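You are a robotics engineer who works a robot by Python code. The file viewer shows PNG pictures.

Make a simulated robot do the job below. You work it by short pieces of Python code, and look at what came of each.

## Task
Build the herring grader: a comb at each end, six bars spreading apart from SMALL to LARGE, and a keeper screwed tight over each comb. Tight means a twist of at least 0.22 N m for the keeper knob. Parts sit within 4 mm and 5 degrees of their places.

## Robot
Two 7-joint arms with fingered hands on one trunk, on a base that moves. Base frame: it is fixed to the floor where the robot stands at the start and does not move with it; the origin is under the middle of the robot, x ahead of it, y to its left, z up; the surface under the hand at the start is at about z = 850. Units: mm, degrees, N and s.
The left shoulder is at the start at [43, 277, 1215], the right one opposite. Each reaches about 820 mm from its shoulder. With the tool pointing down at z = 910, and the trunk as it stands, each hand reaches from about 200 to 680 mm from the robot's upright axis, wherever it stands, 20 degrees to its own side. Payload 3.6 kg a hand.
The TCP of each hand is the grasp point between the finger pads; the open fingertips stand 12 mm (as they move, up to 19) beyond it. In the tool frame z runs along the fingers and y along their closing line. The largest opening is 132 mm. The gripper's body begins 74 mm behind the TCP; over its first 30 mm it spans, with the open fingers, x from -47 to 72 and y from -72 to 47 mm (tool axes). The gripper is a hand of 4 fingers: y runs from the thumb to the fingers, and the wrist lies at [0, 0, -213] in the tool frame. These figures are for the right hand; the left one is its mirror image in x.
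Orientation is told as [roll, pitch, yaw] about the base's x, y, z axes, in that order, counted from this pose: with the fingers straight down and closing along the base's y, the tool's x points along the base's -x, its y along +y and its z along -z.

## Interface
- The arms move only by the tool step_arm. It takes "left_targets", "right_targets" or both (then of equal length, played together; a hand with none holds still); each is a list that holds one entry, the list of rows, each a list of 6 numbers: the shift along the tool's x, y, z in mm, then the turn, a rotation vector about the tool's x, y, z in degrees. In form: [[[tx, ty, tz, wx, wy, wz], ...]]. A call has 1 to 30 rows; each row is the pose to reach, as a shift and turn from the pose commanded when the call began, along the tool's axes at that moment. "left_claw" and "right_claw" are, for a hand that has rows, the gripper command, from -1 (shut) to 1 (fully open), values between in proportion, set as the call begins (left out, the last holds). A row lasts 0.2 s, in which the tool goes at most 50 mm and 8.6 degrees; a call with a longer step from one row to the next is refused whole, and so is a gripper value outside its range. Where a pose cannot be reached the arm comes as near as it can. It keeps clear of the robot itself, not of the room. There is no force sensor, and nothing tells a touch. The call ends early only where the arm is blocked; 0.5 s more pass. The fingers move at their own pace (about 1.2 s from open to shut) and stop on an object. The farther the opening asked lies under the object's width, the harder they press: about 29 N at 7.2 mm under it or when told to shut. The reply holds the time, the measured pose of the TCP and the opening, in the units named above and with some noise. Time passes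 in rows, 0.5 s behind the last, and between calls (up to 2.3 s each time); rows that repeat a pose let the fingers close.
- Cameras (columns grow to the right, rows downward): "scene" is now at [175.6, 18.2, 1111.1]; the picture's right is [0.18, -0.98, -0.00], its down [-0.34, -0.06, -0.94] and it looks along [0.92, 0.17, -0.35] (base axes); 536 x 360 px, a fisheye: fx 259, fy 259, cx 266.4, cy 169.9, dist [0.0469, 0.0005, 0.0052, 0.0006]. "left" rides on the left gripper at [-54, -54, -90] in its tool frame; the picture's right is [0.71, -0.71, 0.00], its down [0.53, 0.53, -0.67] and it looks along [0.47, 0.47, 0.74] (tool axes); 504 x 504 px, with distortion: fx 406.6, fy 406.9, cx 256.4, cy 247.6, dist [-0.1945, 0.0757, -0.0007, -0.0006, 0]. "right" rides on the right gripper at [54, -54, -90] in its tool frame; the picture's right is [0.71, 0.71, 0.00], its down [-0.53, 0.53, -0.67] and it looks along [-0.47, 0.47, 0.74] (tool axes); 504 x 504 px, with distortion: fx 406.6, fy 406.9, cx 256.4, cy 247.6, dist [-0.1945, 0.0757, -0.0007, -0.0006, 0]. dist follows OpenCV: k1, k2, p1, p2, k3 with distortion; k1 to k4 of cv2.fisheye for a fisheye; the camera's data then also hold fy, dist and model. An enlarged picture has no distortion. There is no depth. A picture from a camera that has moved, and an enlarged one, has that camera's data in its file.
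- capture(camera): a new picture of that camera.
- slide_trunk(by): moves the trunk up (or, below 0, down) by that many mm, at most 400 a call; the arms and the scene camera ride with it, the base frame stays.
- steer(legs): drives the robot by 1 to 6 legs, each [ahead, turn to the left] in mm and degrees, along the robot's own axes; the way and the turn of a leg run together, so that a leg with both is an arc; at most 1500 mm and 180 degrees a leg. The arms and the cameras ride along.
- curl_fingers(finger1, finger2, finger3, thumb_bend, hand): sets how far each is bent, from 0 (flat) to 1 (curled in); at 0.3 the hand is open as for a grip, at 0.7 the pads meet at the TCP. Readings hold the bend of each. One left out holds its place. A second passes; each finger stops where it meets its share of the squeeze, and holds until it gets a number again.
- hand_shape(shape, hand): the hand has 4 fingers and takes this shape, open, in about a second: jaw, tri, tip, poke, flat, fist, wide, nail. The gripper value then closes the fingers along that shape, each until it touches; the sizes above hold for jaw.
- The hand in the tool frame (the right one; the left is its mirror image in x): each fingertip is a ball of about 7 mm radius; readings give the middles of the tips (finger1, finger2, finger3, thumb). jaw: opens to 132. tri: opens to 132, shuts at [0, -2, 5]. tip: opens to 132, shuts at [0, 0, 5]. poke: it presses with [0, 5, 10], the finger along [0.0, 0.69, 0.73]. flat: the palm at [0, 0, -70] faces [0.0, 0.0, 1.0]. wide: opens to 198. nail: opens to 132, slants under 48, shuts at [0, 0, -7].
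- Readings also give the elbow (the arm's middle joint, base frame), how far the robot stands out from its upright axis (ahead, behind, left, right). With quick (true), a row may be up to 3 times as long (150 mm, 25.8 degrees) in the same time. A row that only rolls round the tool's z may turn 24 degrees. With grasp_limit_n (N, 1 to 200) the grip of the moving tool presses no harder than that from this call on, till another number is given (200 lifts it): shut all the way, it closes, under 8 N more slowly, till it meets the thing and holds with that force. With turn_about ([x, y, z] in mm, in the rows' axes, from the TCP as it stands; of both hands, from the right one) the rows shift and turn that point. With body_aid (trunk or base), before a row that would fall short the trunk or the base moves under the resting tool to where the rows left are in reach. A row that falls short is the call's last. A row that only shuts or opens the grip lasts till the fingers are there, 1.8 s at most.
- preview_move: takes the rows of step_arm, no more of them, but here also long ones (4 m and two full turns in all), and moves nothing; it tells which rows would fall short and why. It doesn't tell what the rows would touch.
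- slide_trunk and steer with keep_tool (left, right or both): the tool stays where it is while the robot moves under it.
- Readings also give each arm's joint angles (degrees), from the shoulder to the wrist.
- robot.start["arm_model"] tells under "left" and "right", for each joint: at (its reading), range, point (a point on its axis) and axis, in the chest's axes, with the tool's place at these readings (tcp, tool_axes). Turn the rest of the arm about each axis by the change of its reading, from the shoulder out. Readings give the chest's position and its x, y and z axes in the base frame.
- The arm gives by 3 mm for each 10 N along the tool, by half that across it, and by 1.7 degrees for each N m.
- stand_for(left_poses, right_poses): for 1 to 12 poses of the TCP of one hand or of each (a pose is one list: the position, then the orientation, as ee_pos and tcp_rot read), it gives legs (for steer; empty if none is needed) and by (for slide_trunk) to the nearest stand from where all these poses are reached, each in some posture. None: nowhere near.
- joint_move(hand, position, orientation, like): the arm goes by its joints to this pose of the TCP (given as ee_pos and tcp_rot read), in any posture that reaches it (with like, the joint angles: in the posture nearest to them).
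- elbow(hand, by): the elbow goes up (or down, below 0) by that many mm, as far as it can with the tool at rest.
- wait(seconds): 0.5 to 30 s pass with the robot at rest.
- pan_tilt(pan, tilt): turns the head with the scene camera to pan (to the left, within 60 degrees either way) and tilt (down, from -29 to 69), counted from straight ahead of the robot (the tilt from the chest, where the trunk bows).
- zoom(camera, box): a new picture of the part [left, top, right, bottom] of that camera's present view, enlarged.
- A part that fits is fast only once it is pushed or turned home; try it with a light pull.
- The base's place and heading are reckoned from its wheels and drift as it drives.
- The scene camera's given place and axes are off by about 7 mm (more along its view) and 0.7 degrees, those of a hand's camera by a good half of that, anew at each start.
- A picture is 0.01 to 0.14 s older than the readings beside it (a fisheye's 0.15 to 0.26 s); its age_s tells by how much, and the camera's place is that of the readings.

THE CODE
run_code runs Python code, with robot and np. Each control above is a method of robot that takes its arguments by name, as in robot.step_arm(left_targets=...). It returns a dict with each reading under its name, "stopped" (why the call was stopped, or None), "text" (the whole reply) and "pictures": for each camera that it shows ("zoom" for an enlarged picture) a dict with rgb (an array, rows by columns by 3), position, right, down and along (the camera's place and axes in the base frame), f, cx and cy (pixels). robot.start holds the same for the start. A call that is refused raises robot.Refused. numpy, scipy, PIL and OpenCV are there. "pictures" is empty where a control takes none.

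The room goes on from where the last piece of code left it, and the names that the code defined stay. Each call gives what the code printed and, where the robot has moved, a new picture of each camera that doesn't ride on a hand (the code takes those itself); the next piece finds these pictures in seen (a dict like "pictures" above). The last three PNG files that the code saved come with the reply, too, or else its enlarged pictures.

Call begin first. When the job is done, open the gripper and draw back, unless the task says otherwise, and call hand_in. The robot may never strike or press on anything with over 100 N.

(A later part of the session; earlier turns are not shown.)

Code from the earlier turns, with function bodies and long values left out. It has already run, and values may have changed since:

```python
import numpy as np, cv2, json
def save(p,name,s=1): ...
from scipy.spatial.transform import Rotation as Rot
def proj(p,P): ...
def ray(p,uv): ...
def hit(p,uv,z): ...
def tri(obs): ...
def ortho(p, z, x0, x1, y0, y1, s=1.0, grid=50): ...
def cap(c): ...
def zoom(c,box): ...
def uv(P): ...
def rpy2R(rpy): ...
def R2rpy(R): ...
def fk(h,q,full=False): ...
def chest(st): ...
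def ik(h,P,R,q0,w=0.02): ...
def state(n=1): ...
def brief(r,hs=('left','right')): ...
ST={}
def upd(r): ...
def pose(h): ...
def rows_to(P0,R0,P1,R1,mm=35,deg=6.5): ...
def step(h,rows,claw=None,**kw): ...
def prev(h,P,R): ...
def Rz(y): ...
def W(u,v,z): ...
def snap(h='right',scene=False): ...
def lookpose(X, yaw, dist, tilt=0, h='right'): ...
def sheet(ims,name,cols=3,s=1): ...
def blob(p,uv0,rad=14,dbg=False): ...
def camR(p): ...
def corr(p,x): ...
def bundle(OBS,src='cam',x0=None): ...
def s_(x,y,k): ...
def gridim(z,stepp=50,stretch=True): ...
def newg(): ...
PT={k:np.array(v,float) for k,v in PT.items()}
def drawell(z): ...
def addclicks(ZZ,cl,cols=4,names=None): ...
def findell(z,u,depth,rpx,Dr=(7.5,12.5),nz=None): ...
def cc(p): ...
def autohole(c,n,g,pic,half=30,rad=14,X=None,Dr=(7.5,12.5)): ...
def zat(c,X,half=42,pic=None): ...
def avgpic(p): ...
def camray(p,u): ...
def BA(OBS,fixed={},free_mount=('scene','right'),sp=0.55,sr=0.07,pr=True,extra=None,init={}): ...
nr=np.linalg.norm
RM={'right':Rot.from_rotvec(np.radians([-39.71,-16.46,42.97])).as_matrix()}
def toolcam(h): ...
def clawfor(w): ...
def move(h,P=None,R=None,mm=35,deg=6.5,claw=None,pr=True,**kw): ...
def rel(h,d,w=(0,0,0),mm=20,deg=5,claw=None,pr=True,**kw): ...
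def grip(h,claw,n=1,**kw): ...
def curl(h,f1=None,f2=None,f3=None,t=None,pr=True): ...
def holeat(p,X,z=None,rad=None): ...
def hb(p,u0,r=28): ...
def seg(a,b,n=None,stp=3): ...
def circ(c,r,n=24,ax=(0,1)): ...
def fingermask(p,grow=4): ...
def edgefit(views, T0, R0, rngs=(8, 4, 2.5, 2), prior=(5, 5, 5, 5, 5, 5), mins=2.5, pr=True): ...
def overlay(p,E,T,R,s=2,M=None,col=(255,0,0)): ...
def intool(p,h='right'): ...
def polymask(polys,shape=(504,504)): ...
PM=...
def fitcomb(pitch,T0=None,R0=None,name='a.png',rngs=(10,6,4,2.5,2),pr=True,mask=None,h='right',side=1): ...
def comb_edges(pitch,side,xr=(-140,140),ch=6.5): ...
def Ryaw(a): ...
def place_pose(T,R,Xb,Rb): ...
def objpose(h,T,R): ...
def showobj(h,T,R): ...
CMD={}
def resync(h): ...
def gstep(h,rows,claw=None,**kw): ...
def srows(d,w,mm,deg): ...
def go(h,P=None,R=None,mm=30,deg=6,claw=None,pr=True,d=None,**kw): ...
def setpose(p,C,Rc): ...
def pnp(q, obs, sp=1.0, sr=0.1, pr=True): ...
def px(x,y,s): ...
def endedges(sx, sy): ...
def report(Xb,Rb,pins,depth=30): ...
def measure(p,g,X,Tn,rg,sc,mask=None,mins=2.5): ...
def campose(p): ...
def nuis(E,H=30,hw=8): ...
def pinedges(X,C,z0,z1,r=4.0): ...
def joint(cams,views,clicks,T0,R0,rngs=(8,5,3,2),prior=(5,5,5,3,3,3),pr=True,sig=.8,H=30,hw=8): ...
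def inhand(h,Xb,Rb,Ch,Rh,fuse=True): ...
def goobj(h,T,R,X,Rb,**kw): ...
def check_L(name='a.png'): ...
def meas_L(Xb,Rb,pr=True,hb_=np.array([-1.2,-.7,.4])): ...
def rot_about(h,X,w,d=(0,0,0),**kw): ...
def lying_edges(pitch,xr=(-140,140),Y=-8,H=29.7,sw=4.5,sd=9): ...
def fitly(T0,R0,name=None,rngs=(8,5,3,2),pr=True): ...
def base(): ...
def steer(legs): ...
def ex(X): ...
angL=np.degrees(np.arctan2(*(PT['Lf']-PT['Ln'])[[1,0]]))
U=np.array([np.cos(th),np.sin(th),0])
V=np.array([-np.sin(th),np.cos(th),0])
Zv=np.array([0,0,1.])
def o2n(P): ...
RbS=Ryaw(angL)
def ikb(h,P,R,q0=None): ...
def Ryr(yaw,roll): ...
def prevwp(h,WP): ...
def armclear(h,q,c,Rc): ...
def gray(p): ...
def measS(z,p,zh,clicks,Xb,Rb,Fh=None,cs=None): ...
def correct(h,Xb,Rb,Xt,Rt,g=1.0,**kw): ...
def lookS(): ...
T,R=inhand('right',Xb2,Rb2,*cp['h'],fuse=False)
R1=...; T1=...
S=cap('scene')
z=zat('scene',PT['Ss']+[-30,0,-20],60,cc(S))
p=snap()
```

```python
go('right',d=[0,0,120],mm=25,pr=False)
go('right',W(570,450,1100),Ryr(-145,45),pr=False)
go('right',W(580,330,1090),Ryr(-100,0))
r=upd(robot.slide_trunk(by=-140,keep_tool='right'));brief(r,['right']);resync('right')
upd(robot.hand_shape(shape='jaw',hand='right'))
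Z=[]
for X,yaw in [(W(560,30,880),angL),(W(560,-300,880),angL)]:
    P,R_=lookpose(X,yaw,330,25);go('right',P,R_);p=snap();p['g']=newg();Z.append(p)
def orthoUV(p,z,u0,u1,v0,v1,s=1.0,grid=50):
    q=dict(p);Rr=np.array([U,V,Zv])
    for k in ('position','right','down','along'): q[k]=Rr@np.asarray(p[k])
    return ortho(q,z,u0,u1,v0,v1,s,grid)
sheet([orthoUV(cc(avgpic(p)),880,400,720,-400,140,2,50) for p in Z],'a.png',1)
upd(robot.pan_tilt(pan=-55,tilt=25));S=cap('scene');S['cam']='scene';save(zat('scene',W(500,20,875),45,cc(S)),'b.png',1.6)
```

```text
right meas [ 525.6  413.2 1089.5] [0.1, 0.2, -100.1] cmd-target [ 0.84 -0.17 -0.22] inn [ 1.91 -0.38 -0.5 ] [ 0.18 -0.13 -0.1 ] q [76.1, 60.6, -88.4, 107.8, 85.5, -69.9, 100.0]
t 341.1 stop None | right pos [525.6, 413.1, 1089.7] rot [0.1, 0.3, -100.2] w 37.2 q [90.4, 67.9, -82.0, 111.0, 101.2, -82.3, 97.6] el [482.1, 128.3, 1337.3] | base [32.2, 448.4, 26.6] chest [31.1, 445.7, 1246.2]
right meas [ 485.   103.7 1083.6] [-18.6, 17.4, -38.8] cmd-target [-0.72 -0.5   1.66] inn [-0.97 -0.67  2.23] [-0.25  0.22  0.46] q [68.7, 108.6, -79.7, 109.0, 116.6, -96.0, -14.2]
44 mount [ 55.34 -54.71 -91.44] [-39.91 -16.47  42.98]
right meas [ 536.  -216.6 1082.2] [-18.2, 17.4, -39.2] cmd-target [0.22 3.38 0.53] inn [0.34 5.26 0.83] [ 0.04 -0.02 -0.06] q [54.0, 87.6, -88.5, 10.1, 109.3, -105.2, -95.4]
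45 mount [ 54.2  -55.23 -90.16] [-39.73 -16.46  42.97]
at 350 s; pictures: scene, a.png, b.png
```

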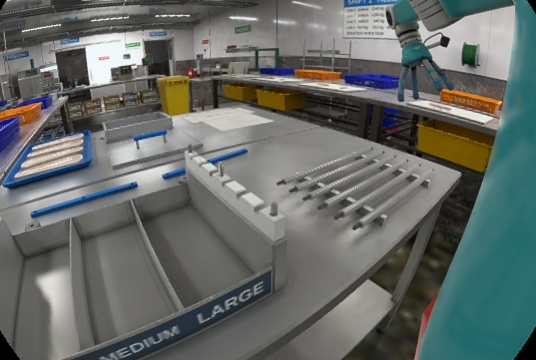

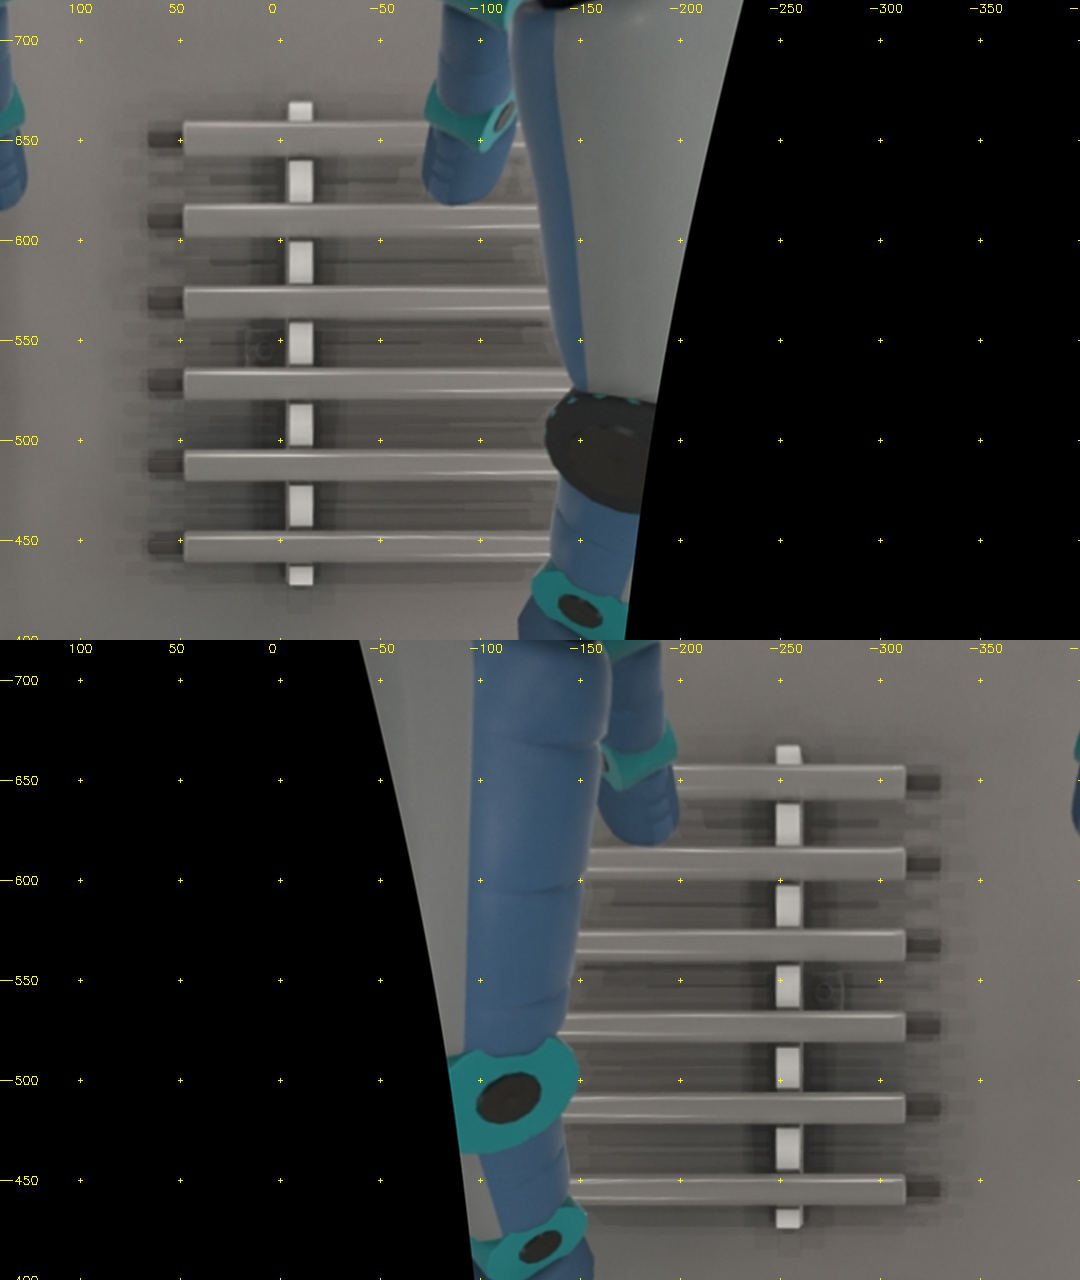

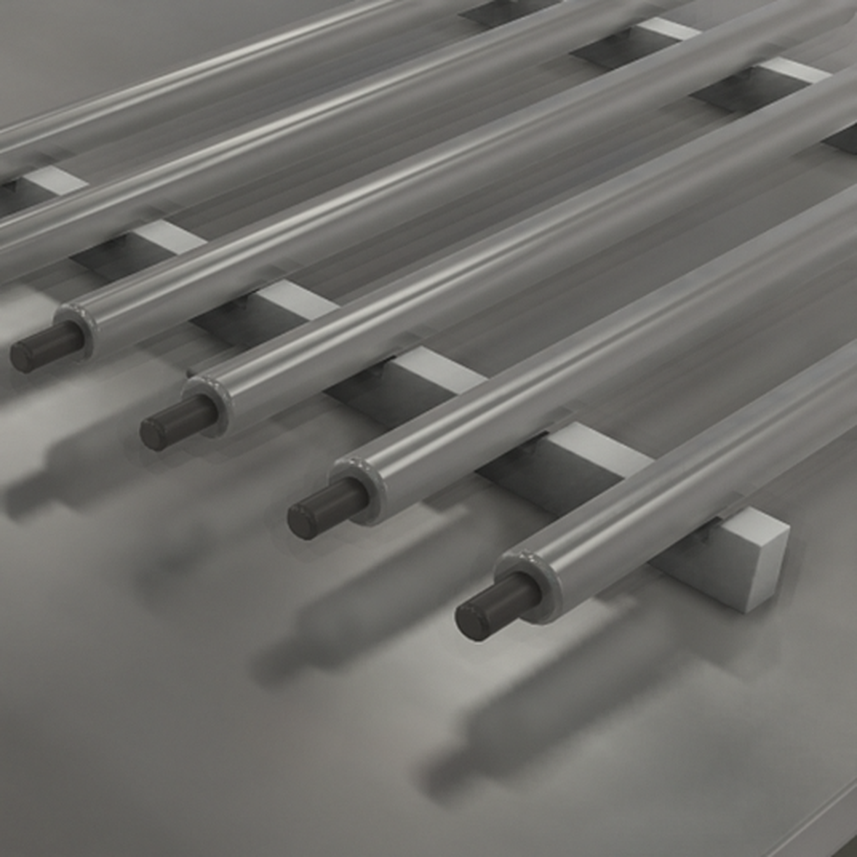

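```python
zb=zat('scene',W(500,20,875),45,cc(S));q0=cc(avgpic(Z[0]));q1=cc(avgpic(Z[1]))
for c,uu in [((472,621),447),((302,521),487.7),((152,434),528.5),((22,357),569.5)]:
    X,e=tri([(cc(zb),px(*c,1.6)),(q0,proj(q0,W(uu,66,880)))]);print(uv(X),e)
go('right',W(560,-100,1060),Rz(-81.3),pr=False)
resync('left');P,R_=lookpose(W(582,585,970),angL-90,280,20,'left');print(uv(P),R2rpy(R_));ikb('left',P,R_)
prevwp('left',[(W(500,800,1180),Rz(90)),(P,R_)])
```

```text
[446.37  66.9  870.91] [0.1648765609139379, 0.16487656091393277]
[488.2   66.88 871.01] [0.18060560637303671, 0.18060560637301185]
[530.22  66.93 870.86] [0.11788928385450154, 0.11788928385439114]
[572.13  66.78 870.95] [0.3739292771111847, 0.37392927711109636]
[ 582.    647.66 1118.72] [-14.43 -14.   145.44]
ik [  92.74   12.8   -62.03   57.82 -110.34  113.     84.99] err 0.0 elbow [ 358.24  753.07 1273.79] wrist [ 581.98  574.87 1318.83]
every row is in reach
left fingertips at the last pose, as now bent (base frame): [[418.0, 770.0, 1133.0], [433.0, 674.0, 1098.0], [535.0, 690.0, 1098.0], [520.0, 786.0, 1133.0]]
at 353 s; pictures: scene, 526_zoom.png
```

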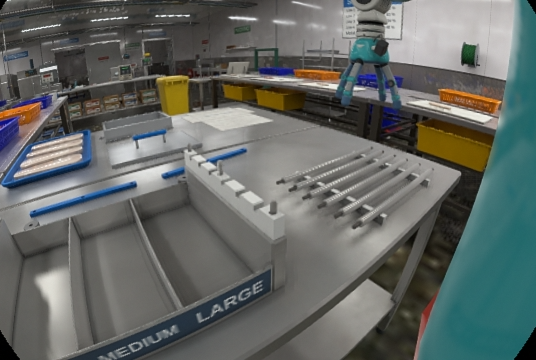

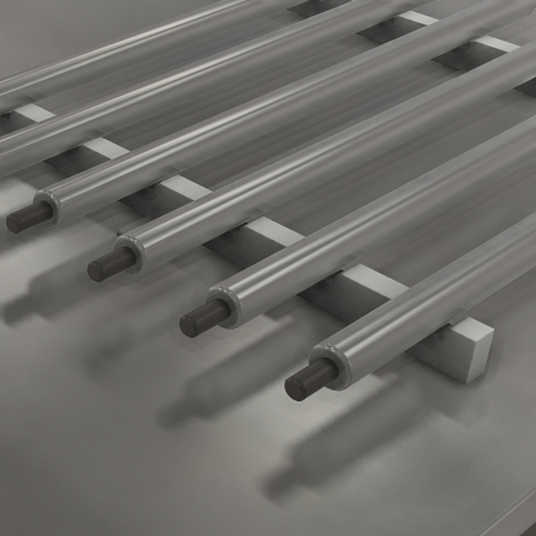

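```python
go('left',W(500,800,1180),Rz(90),pr=False)
go('left',P,R_)
pl=snap('left')
EL=np.vstack([comb_edges(30,1)]);EL=EL[(EL[:,2]>-1)&(np.hypot(EL[:,0]-np.round(EL[:,0]/128)*128,EL[:,1])>5.5)]
XS=np.array([*PT['Ss'][:2],970.2]);XL=np.array([*PT['Ls'][:2],970.2])
save(overlay(cc(pl),EL,XS,RbS,2),'a.png')
save(orthoUV(q0,871,420,690,-30,90,3,50),'b.png');save(orthoUV(q1,871,420,690,-350,-230,3,50),'c.png')
```

```text
left meas [ 477.2  728.3 1119.2] [-14.3, -13.8, 145.4] cmd-target [-0.35  0.21  0.26] inn [-0.63  0.39  0.48] [-0.22 -0.09 -0.01] q [103.0, 16.6, -83.1, 59.0, -88.8, 100.6, 87.8]
46 mount [-54.53 -53.76 -91.92] [-39.74  16.45 -42.77]
at 359 s; pictures: scene, a.png, b.png, c.png
```

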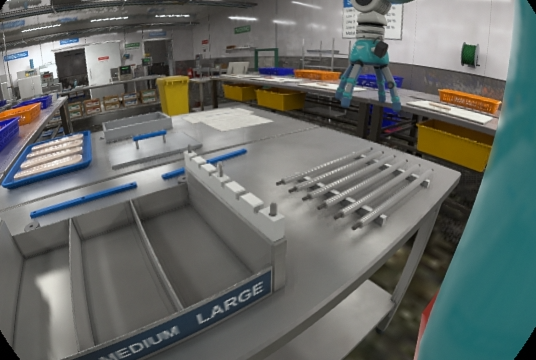

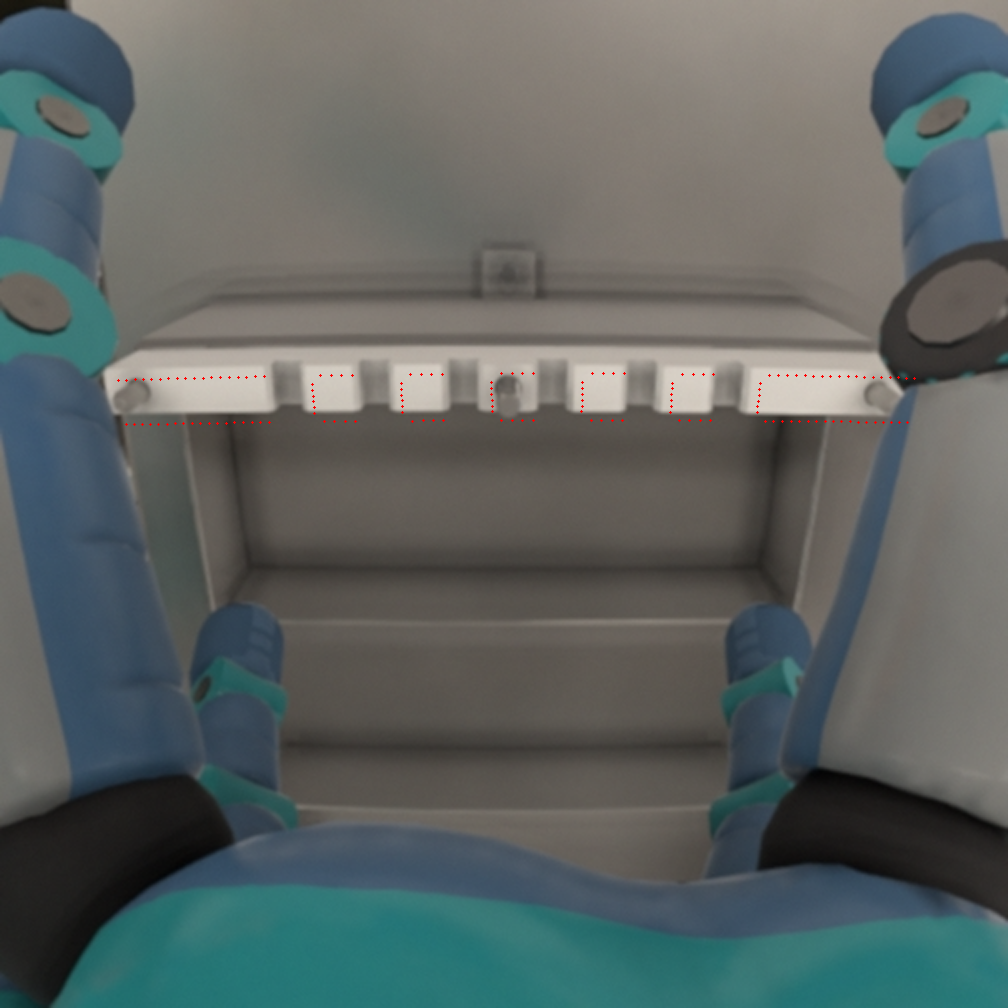

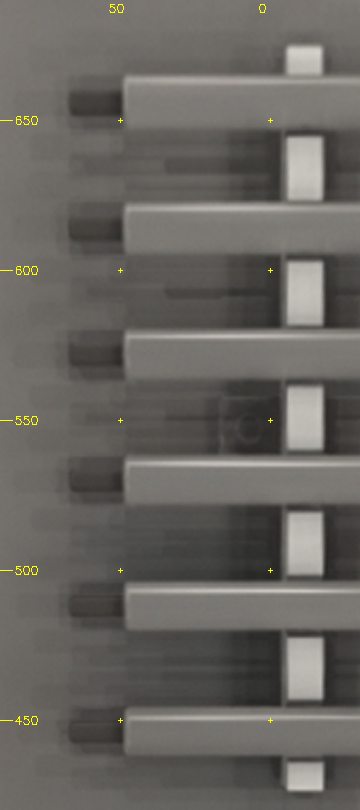

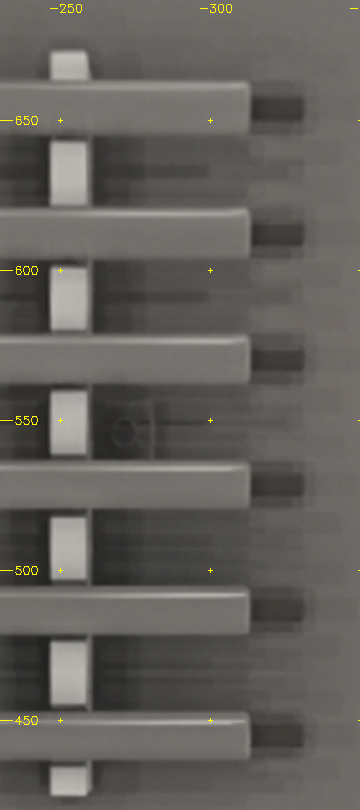

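```python
RM['left']=Rot.from_rotvec(np.radians([-39.71,16.46,-42.97])).as_matrix()
HB,HP=180.5,199.
def bar_model(Cb,ends=(1,-1),xr=(-180,180),stp=4,body=True):
    # Cb: camera in the bar frame
    d=np.hypot(Cb[1],Cb[2]);a0=np.arctan2(Cb[2],Cb[1]);E=[];D=[]
    def add(e,k,dirs):
        m=np.zeros((len(e),4,3))
        for kk,dd in zip(k,dirs): m[:,kk]=dd
        E.append(e);D.append(m)
    for s in(-1,1):
        a=a0+s*np.arccos(8/d);n=np.array([0,np.cos(a),np.sin(a)])
        if body: add(seg(n*8+[xr[0]+2,0,0],n*8+[xr[1]-2,0,0],stp=stp),[0],[n])
        a=a0+s*np.arccos(4/d);n=np.array([0,np.cos(a),np.sin(a)])
        for e in ends:
            facing=(Cb[0]-e*HB)*e>0;hid=0 if facing else min(12,abs(Cb[0]-e*HB)/d*7)
            add(seg(n*4+[e*(HB+1.5+hid),0,0],n*4+[e*(HP-1.5),0,0],stp=1.5),[1],[n])
    for e in ends:
        facing=(Cb[0]-e*HB)*e>0;t=a0+np.radians(np.linspace(-65,65,11))
        n=np.c_[0*t,np.cos(t),np.sin(t)];tg=np.c_[0*t,-np.sin(t),np.cos(t)]
        if facing:
            n2=-n[[0,1,9,10]];add(np.c_[n2*7.2+[e*HB,0,0],tg[[0,1,9,10]]],[2],[[e,0,0]])
            add(np.c_[-n*3.5+[e*HP,0,0],tg],[3],[[e,0,0]])
        else:
            add(np.c_[n*7.7+[e*(HB-.4),0,0],tg],[2],[[e,0,0]]);add(np.c_[n*3.7+[e*(HP-.3),0,0],tg],[3],[[e,0,0]])
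    return np.vstack(E),np.vstack(D)
def barR(ang,tau): return Ryr(ang-180,-tau)
TB=np.array([0,0,2.5])
def rackbar(k): return W(445.4+41.95*k,-132.2,871)
aB=angL+90-.25
upd(robot.hand_shape(shape='tip',hand='right'))
Rg=barR(aB,15);Pg=rackbar(0)-Rg@TB
ikb('right',Pg,Rg,np.array([45,120,-60,110,100,-60,20.]))
prevwp('right',[(Pg-Rg[:,2]*120,Rg),(Pg,Rg)])
```

```text
ik [ 21.25 114.89 -94.53 109.23 100.78  -1.96  11.17] err 0.0 elbow [ 295.31 -106.36 1351.49] wrist [ 389.58 -131.96 1079.  ]
every row is in reach
right fingertips at the last pose, as now bent (base frame): [[443.0, 30.0, 881.0], [530.0, -53.0, 887.0], [471.0, -157.0, 880.0], [391.0, -74.0, 849.0]]
at 360 s; pictures: scene
```

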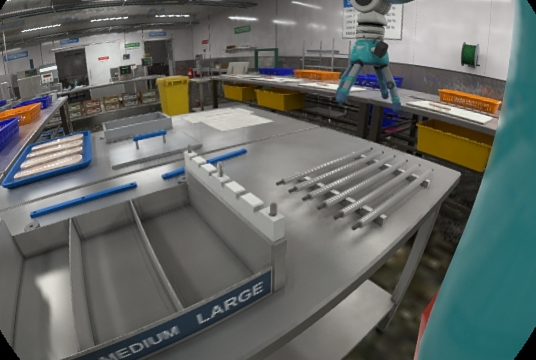

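```python
go('right',Pg-Rg[:,2]*110,Rg,claw=clawfor(28))
go('right',Pg-Rg[:,2]*30,Rg,mm=20);print(ST['right_fingertips'])
def barframe(ang): return Ryaw(ang)
p=snap();q=cc(avgpic(p));Rb=barframe(aB);E,D=bar_model(Rb.T@(q['position']-rackbar(0)),(),(-120,120))
S=cap('scene');S['cam']='scene';z=zat('scene',rackbar(0)+[0,0,25],55,cc(S))
sheet([overlay(q,E,rackbar(0),Rb,1.7),cv2.resize(z['rgb'],None,fx=1.6,fy=1.6)],'a.png',2)
```

```text
right meas [430.2 -66.5 979. ] [14.9, -0.1, -81.4] cmd-target [-0.54  0.6  -0.29] inn [-1.22  1.38 -0.67] [-0.11  0.08  0.19] q [50.3, 138.3, -110.4, 120.3, 112.5, -20.9, -8.9]
right meas [450.4 -64.8 900.9] [14.9, 0.0, -81.4] cmd-target [-0.49  0.02 -0.49] inn [-1.51  0.05 -1.49] [-0.01  0.1   0.19] q [43.7, 121.7, -113.4, 112.9, 105.2, -7.4, 2.3]
[[91.7, 0.6, -5.7], [-0.2, 21.1, 5.1], [-96.1, 0.0, -10.8], [0.0, -21.3, 5.4]]
47 mount [ 53.26 -53.21 -92.8 ] [-39.71 -16.5   42.91]
at 364 s; pictures: scene, a.png
```

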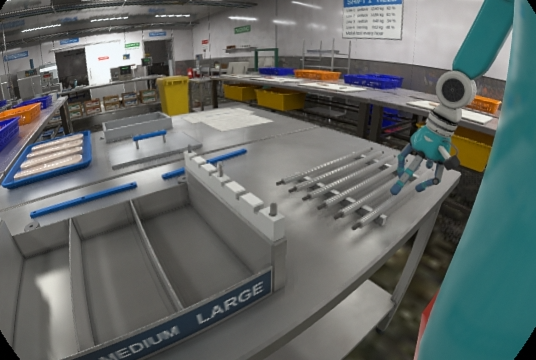

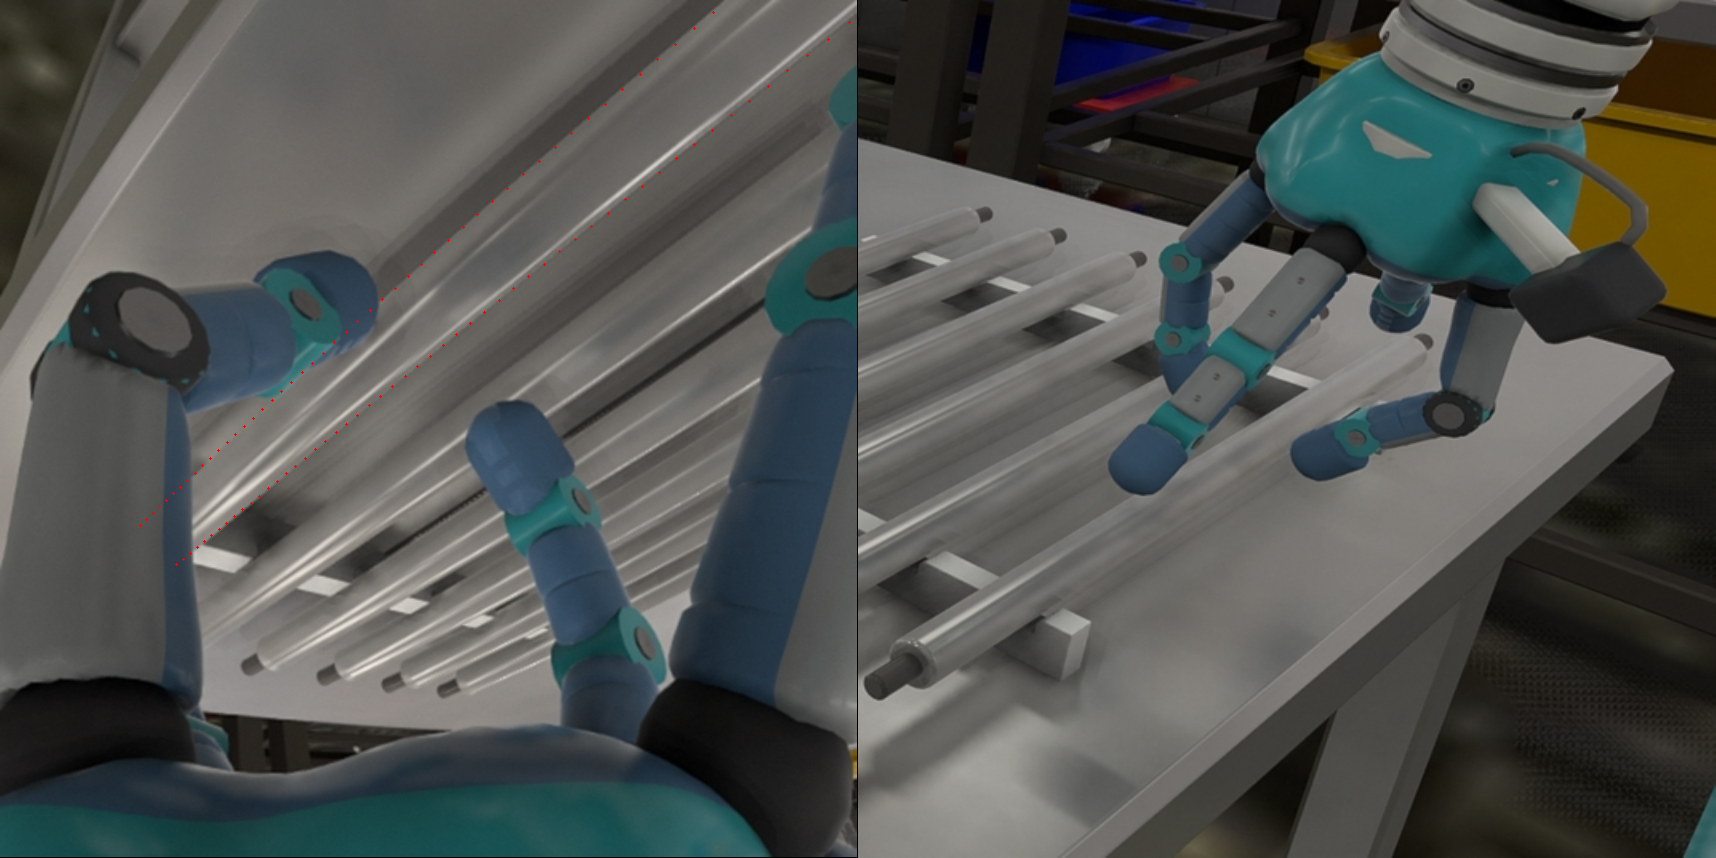

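```python
RBT=np.diag([1.,-1,-1])
def fitbar(T0,R0,name=None,rngs=(6,4,2.5),pr=True):
    p=cap('right');p['cam']='right';q=intool(p);E,D=bar_model(R0.T@(q['position']-T0),(),(-85,75),stp=2)
    tp=np.array(ST['right_fingertips']);T0=np.array([T0[0],(tp[1,1]+tp[3,1])/2,T0[2]]) if tp[1,1]-tp[3,1]<28 else T0
    T,R,cp,ims=joint({'h':(q['position'],camR(q),1e-3,1e-4)},[dict(cam='h',p=p,E=E,D=D,mask=fingermask(p)|PM,sc=1,s=1.7)],[],T0,R0,rngs=rngs,prior=(.01,.5,4,.01,2,.5),pr=False)
    if pr: print('bar in tool',T,'dir',R[:,0]*57.3,'tips',tp.tolist(),ST['right_gripper_width'])
    if name: save(ims[0],name)
    return T,R,ims[0]
go('right',Pg-Rg[:,2]*8,Rg,mm=8);go('right',Pg,Rg,mm=3)
T,R,i1=fitbar(TB,RBT)
grip('right',-1,grasp_limit_n=20);T,R,i2=fitbar(T,R)
go('right',d=[0,0,8],mm=2);T,R,i3=fitbar(T,R)
upd(robot.wait(seconds=4));T,R,i4=fitbar(T,R)
z=zat('scene',rackbar(0)+[0,0,15],55,cc(S))
sheet([i2,i4],'a.png',2);save(z,'b.png',1.7)
```

```text
right meas [456.6 -63.4 881.6] [14.9, 0.0, -81.4] cmd-target [-0.24  0.16  0.12] inn [-0.94  0.62  0.46] [-0.01  0.1   0.19] q [40.1, 117.3, -111.7, 110.4, 99.7, -4.6, 9.4]
right meas [460.1 -62.7 875.2] [15.1, 0.1, -81.7] cmd-target [0.11 0.21 0.37] inn [0.51 1.01 1.79] [ 0.11 -0.08 -0.11] q [38.6, 115.7, -110.8, 109.3, 95.8, -3.5, 14.3]
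bar in tool [-0.   -0.04  5.8 ] dir [57.27  0.44  1.79] tips [[95.0, 0.8, -9.4], [-0.2, 21.1, 5.1], [-96.1, 0.0, -10.8], [0.0, -21.3, 5.4]] 27.7
grip [459.9 -62.4 874.7] [15.1, 0.2, -81.8] w 11.0 [[95.0, 0.3, -7.5], [-0.6, 11.4, 5.5], [-95.3, 0.7, -8.4], [-0.6, -10.9, 4.2]]
bar in tool [-0.04  0.39  6.94] dir [57.29 -0.46 -0.99] tips [[95.0, 0.3, -7.5], [-0.6, 11.4, 5.5], [-95.3, 0.7, -8.4], [-0.6, -10.9, 4.2]] 11.0
right meas [460.1 -64.1 883.7] [15.1, 0.0, -81.9] cmd-target [ 0.07 -0.11  0.34] inn [ 0.41 -0.6   1.91] [-0.01 -0.08 -0.29] q [40.7, 117.5, -111.7, 110.1, 101.9, -5.0, 7.7]
bar in tool [-0.04 -3.39  7.26] dir [56.91 -1.87 -6.45] tips [[83.1, -0.1, 1.3], [0.4, 1.8, 0.3], [-84.7, 0.0, -0.7], [0.1, -6.7, 2.7]] 9.3
bar in tool [ 0.01 -4.9   7.38] dir [57.03 -2.11 -5.11] tips [[92.8, 0.1, -6.0], [0.5, -1.9, 1.3], [-93.0, 0.9, -5.5], [-0.2, -10.1, 6.0]] 0.5
at 375 s; pictures: scene, a.png, b.png
```

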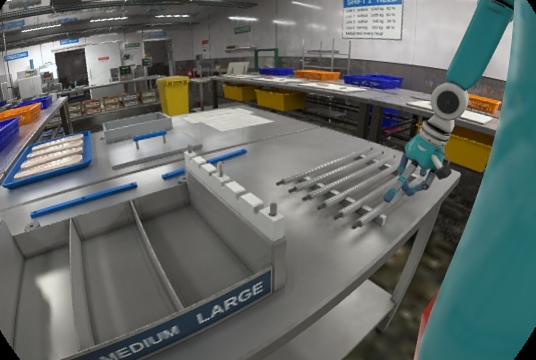

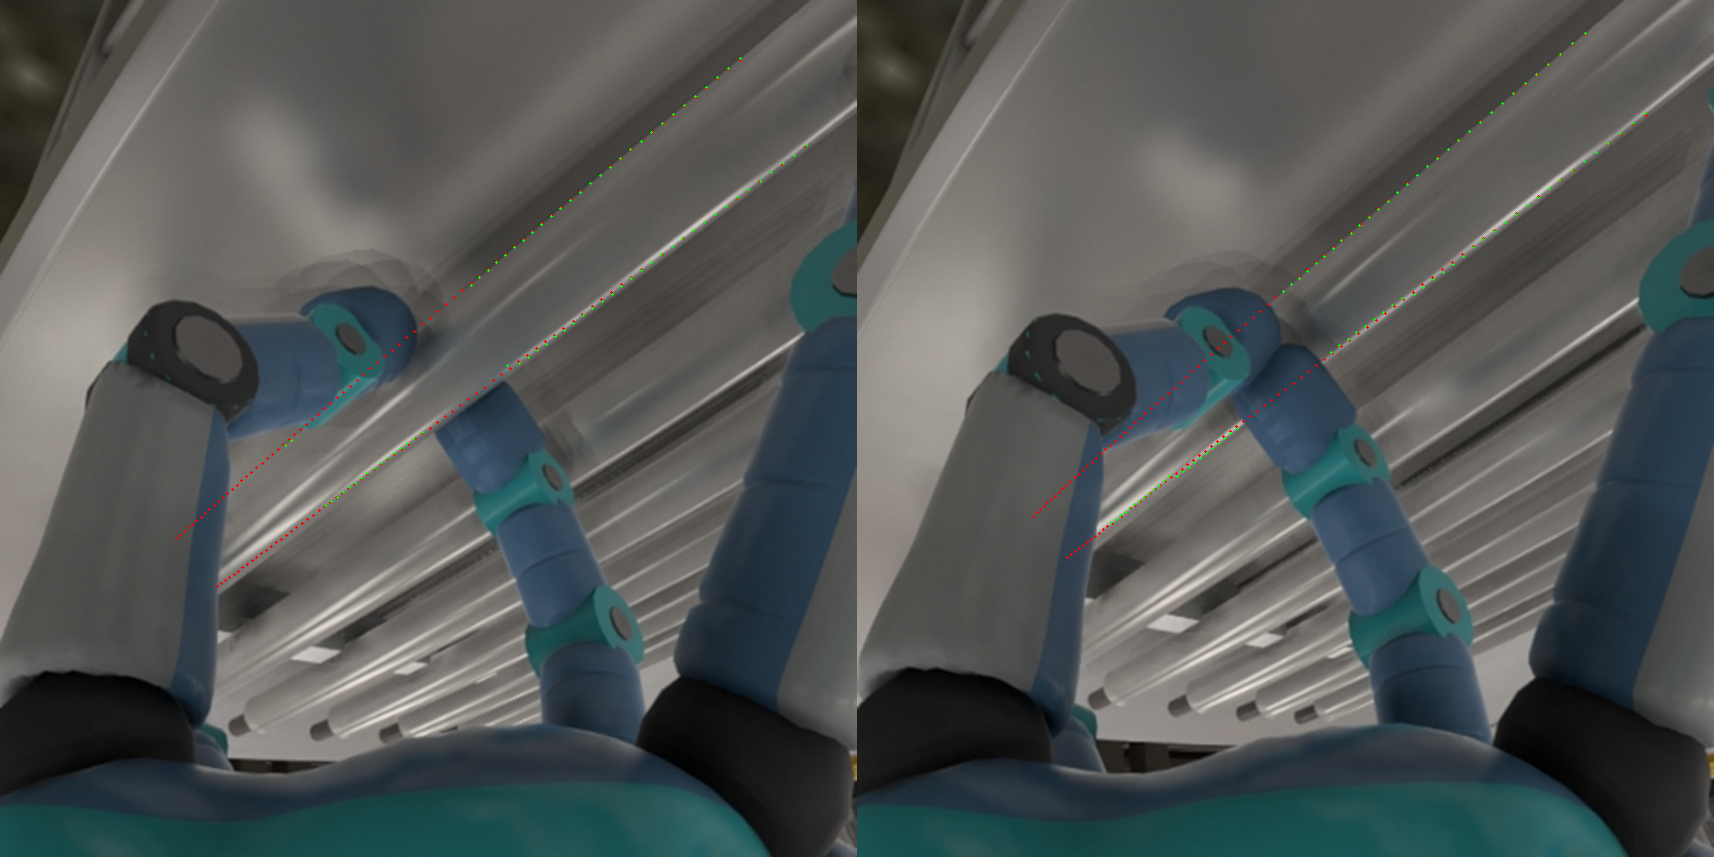

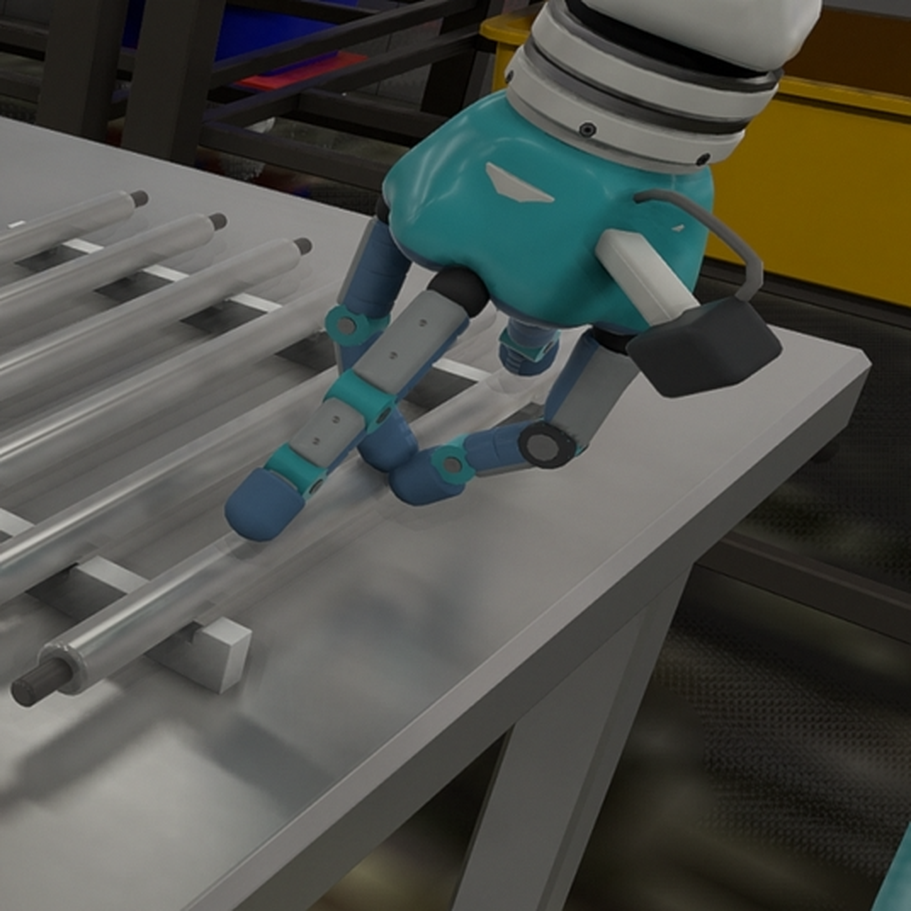

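```python
grip('right',clawfor(28))
def fitbar(T0,R0,name=None,rngs=(8,4,2.5),pr=True,y=None):
    p=cap('right');p['cam']='right';q=intool(p);E,D=bar_model(R0.T@(q['position']-T0),(),(-30,70),stp=2)
    k=E[:,2]<np.mean(E[:,2]);E=E[k];D=D[k]*0
    tp=np.array(ST['right_fingertips']);T0=np.array([T0[0],(tp[1,1]+tp[3,1])/2 if y is None else y,T0[2]])
    T,R,cp,ims=joint({'h':(q['position'],camR(q),1e-3,1e-4)},[dict(cam='h',p=p,E=E,D=D,mask=fingermask(p)|PM,sc=1,s=1.7)],[],T0,R0,rngs=rngs,prior=(.01,.01,4,.01,2,.05),pr=False)
    if pr: print('bar in tool',T,'dir',R[:,0]*57.3,'tips',tp.tolist(),ST['right_gripper_width'])
    im=overlay(q,bar_model(R.T@(q['position']-T),(),(-100,90),stp=3)[0],T,R,1.7)
    if name: save(im,name)
    return T,R,im
TB=np.array([0,0,-1.5]);Pg=rackbar(0)-Rg@TB
go('right',Pg,Rg,mm=2)
T,R,i1=fitbar(TB+[0,0,2],RBT)
z=zat('scene',rackbar(0)+[0,0,10],30,cc(S))
sheet([i1,cv2.resize(z['rgb'],None,fx=1.6,fy=1.6)],'a.png',2)
```

```text
grip [460.9 -64.  881.5] [15.2, 0.0, -81.7] w 27.6 [[90.1, -0.2, -4.9], [0.5, 21.5, 6.6], [-93.0, 0.9, -5.5], [-0.5, -21.5, 5.1]]
right meas [460.3 -63.8 868.8] [15.1, 0.3, -81.7] cmd-target [-0.05 -0.04 -0.12] inn [-0.31 -0.24 -0.75] [ 0.31 -0.06 -0.11] q [38.2, 114.8, -110.7, 108.7, 96.1, -3.0, 14.2]
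bar in tool [ 0.   -0.4  -4.12] dir [57.29 -0.    0.94] tips [[99.1, -0.5, -11.6], [-0.4, 20.7, 6.0], [-99.4, 0.0, -12.2], [-0.5, -21.5, 5.1]] 27.2
at 378 s; pictures: scene, a.png
```

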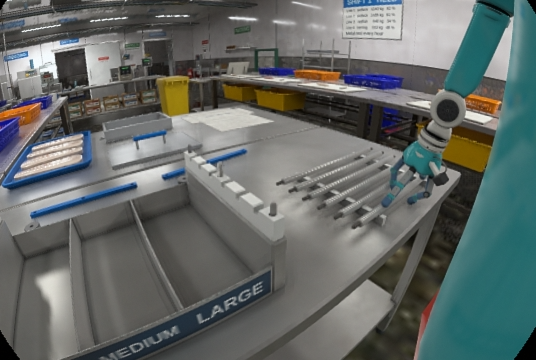

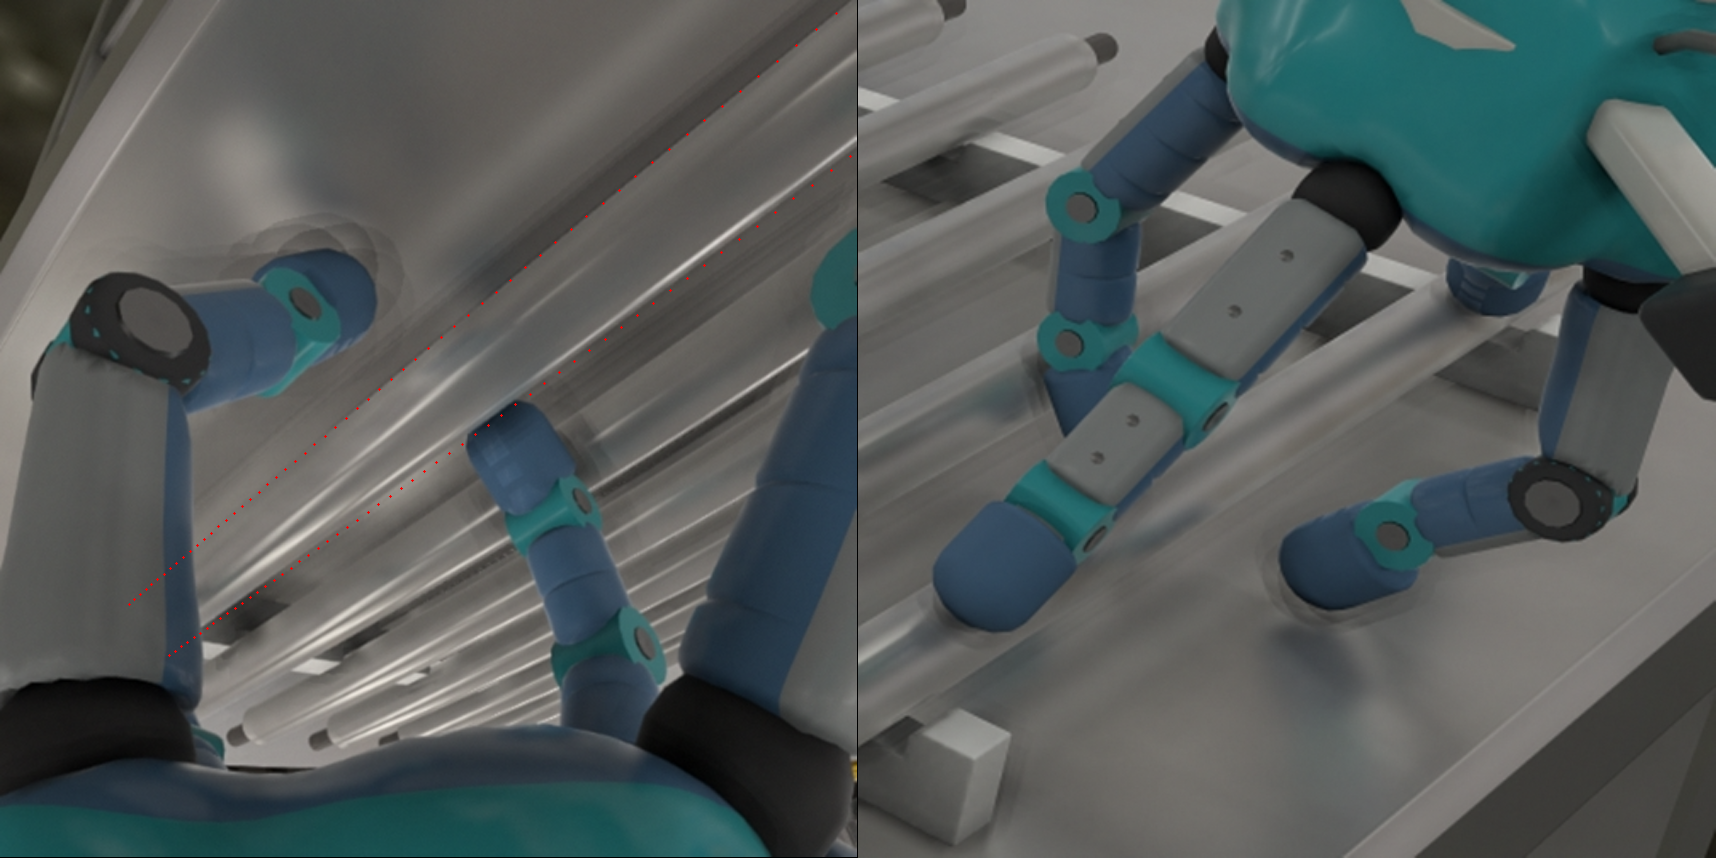

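```python
grip('right',-1,grasp_limit_n=20);T,R,i2=fitbar(T,R)
go('right',d=[0,0,8],mm=2);T,R,i3=fitbar(T,R)
upd(robot.wait(seconds=4));T,R,i4=fitbar(T,R)
z=zat('scene',rackbar(0)+[0,0,15],55,cc(S))
sheet([i2,i4],'a.png',2);save(z,'b.png',1.7)
```

```text
grip [461.6 -65.6 869.4] [15.0, -0.1, -81.8] w 8.1 [[99.1, -0.5, -11.6], [-0.8, 12.7, 4.7], [-97.3, -0.4, -10.5], [0.4, -9.1, 4.8]]
bar in tool [-0.08  1.8   0.67] dir [57.3  -0.    0.63] tips [[99.1, -0.5, -11.6], [-0.8, 12.7, 4.7], [-97.3, -0.4, -10.5], [0.4, -9.1, 4.8]] 8.1
right meas [460.9 -64.9 877.6] [15.0, -0.1, -81.8] cmd-target [ 0.05 -0.19  0.02] inn [ 0.34 -1.3   0.17] [-0.14 -0.01 -0.2 ] q [39.2, 116.2, -110.8, 109.4, 99.2, -4.2, 10.8]
bar in tool [-0.09  1.95  1.44] dir [57.3   0.   -0.32] tips [[100.1, 0.0, -13.2], [-0.4, 13.0, 6.4], [-94.8, -0.3, -7.5], [0.4, -9.1, 4.8]] 7.8
bar in tool [-0.09  1.95  1.52] dir [57.3   0.   -0.56] tips [[100.1, 0.0, -13.2], [-0.4, 13.0, 6.4], [-94.3, -0.1, -7.9], [0.4, -9.1, 4.8]] 7.4
at 386 s; pictures: scene, a.png, b.png
```

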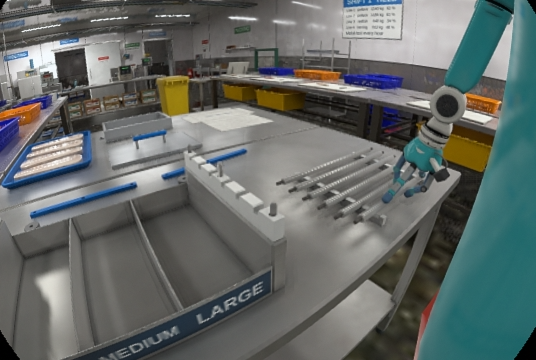

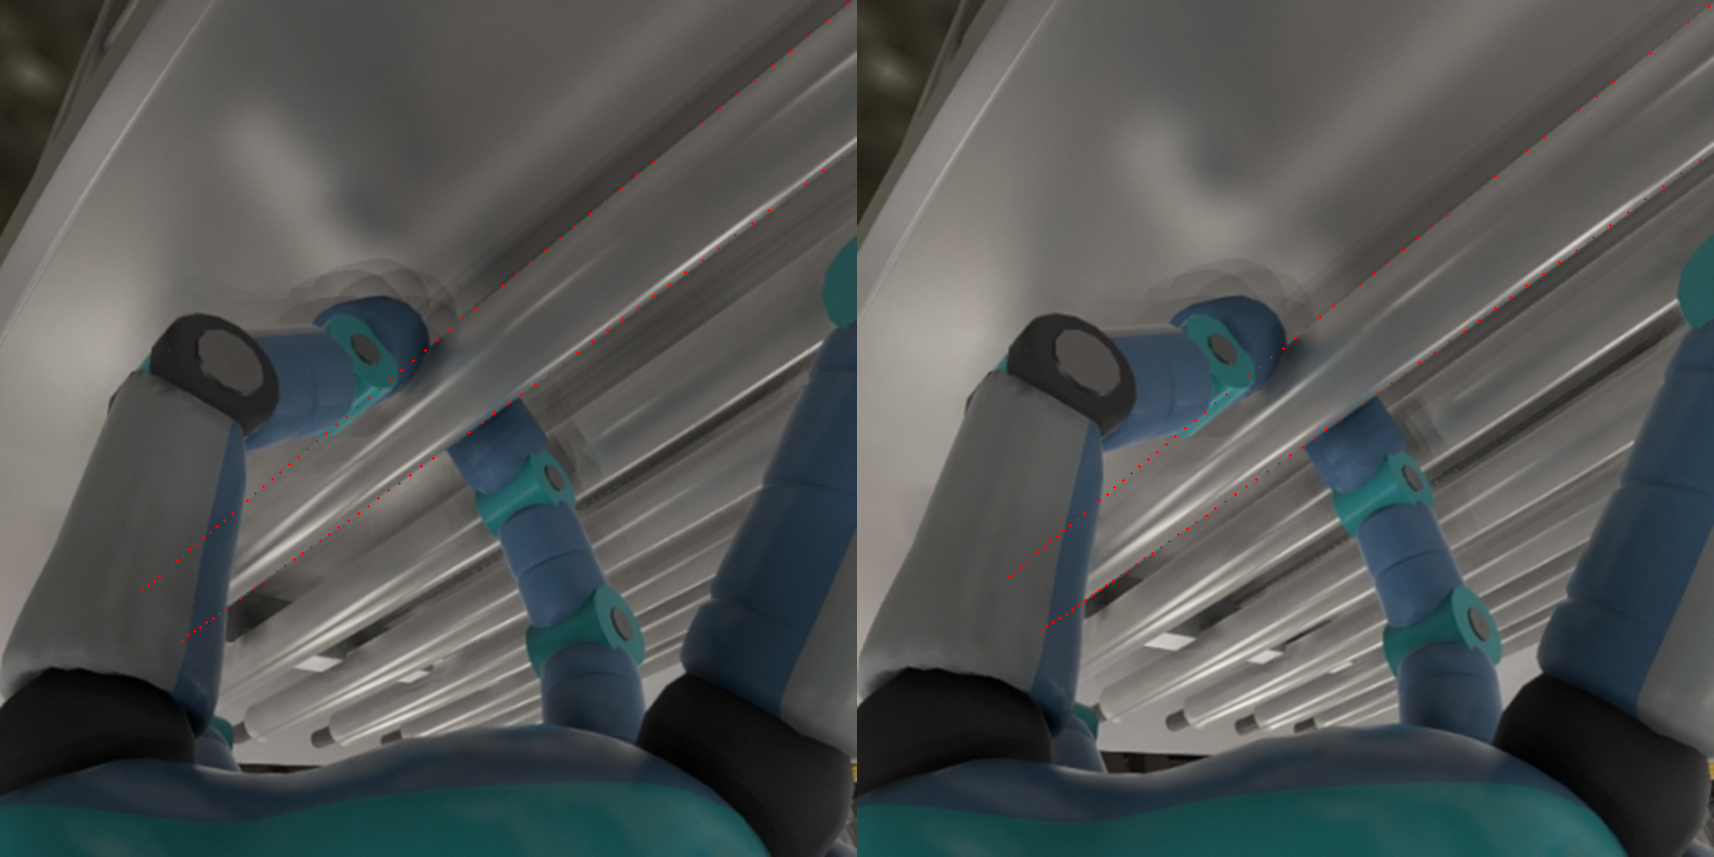

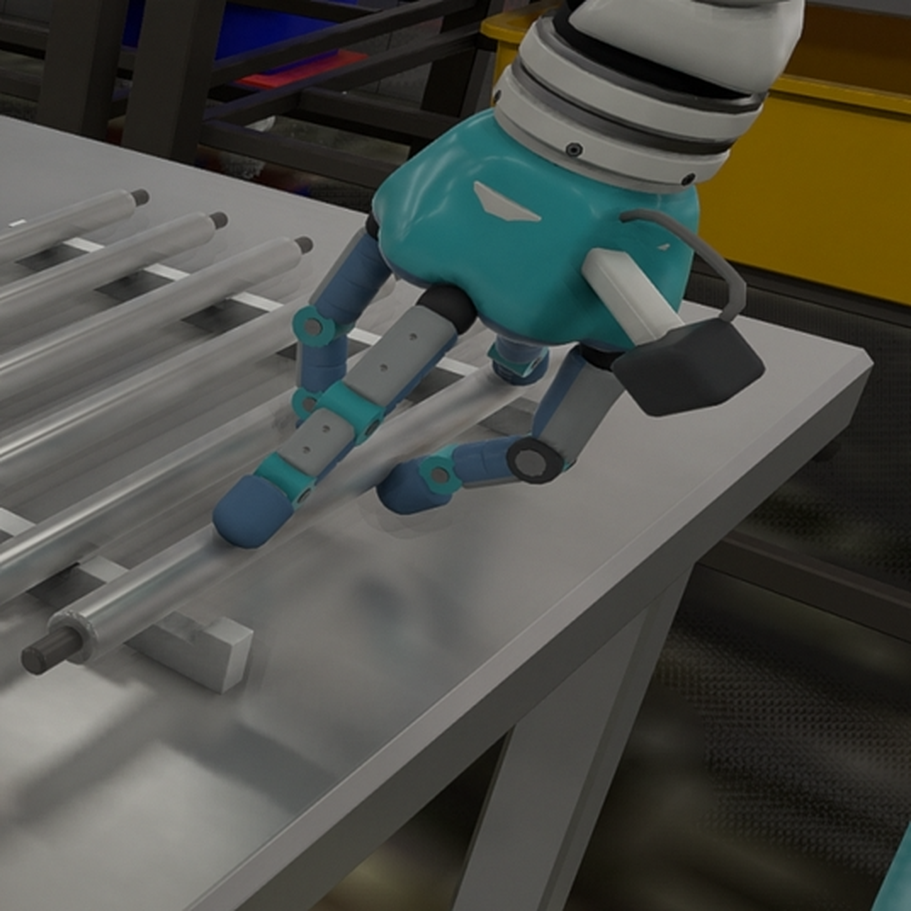

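```python
for i in range(2):
    gstep('right',[[0,0,-8,0,0,0],[0,0,-16,0,0,0],[0,0,-4,0,0,0],[0,4,-4,0,0,0],[0,0,0,0,0,0],[0,0,0,0,0,0]]);T,R,i4=fitbar(T,R)
    upd(robot.wait(seconds=8));T,R,i4=fitbar(T,R)
z=zat('scene',rackbar(0)+[0,0,15],55,cc(S))
sheet([i4,cv2.resize(z['rgb'],None,fx=1.6,fy=1.6)],'a.png',2)
```

```text
bar in tool [-0.09  1.95  1.49] dir [57.3   0.   -0.53] tips [[100.1, 0.0, -13.2], [-0.4, 13.0, 6.4], [-94.3, -0.1, -7.9], [0.4, -9.1, 4.8]] 7.4
bar in tool [-0.09  1.95  1.45] dir [57.3   0.   -0.48] tips [[100.1, 0.0, -13.2], [-0.4, 13.0, 6.4], [-95.3, -0.3, -8.1], [0.4, -9.1, 4.8]] 7.4
bar in tool [-0.09  1.95  1.48] dir [57.3   0.   -0.52] tips [[100.1, 0.0, -13.2], [-0.4, 13.0, 6.4], [-95.3, -0.3, -8.1], [0.4, -9.1, 4.8]] 7.4
bar in tool [-0.1   1.35  0.6 ] dir [57.3   0.   -0.57] tips [[100.1, 0.0, -13.2], [0.1, 11.8, 6.0], [-94.0, 0.1, -7.8], [0.4, -9.1, 4.8]] 7.0
at 404 s; pictures: scene, a.png
```

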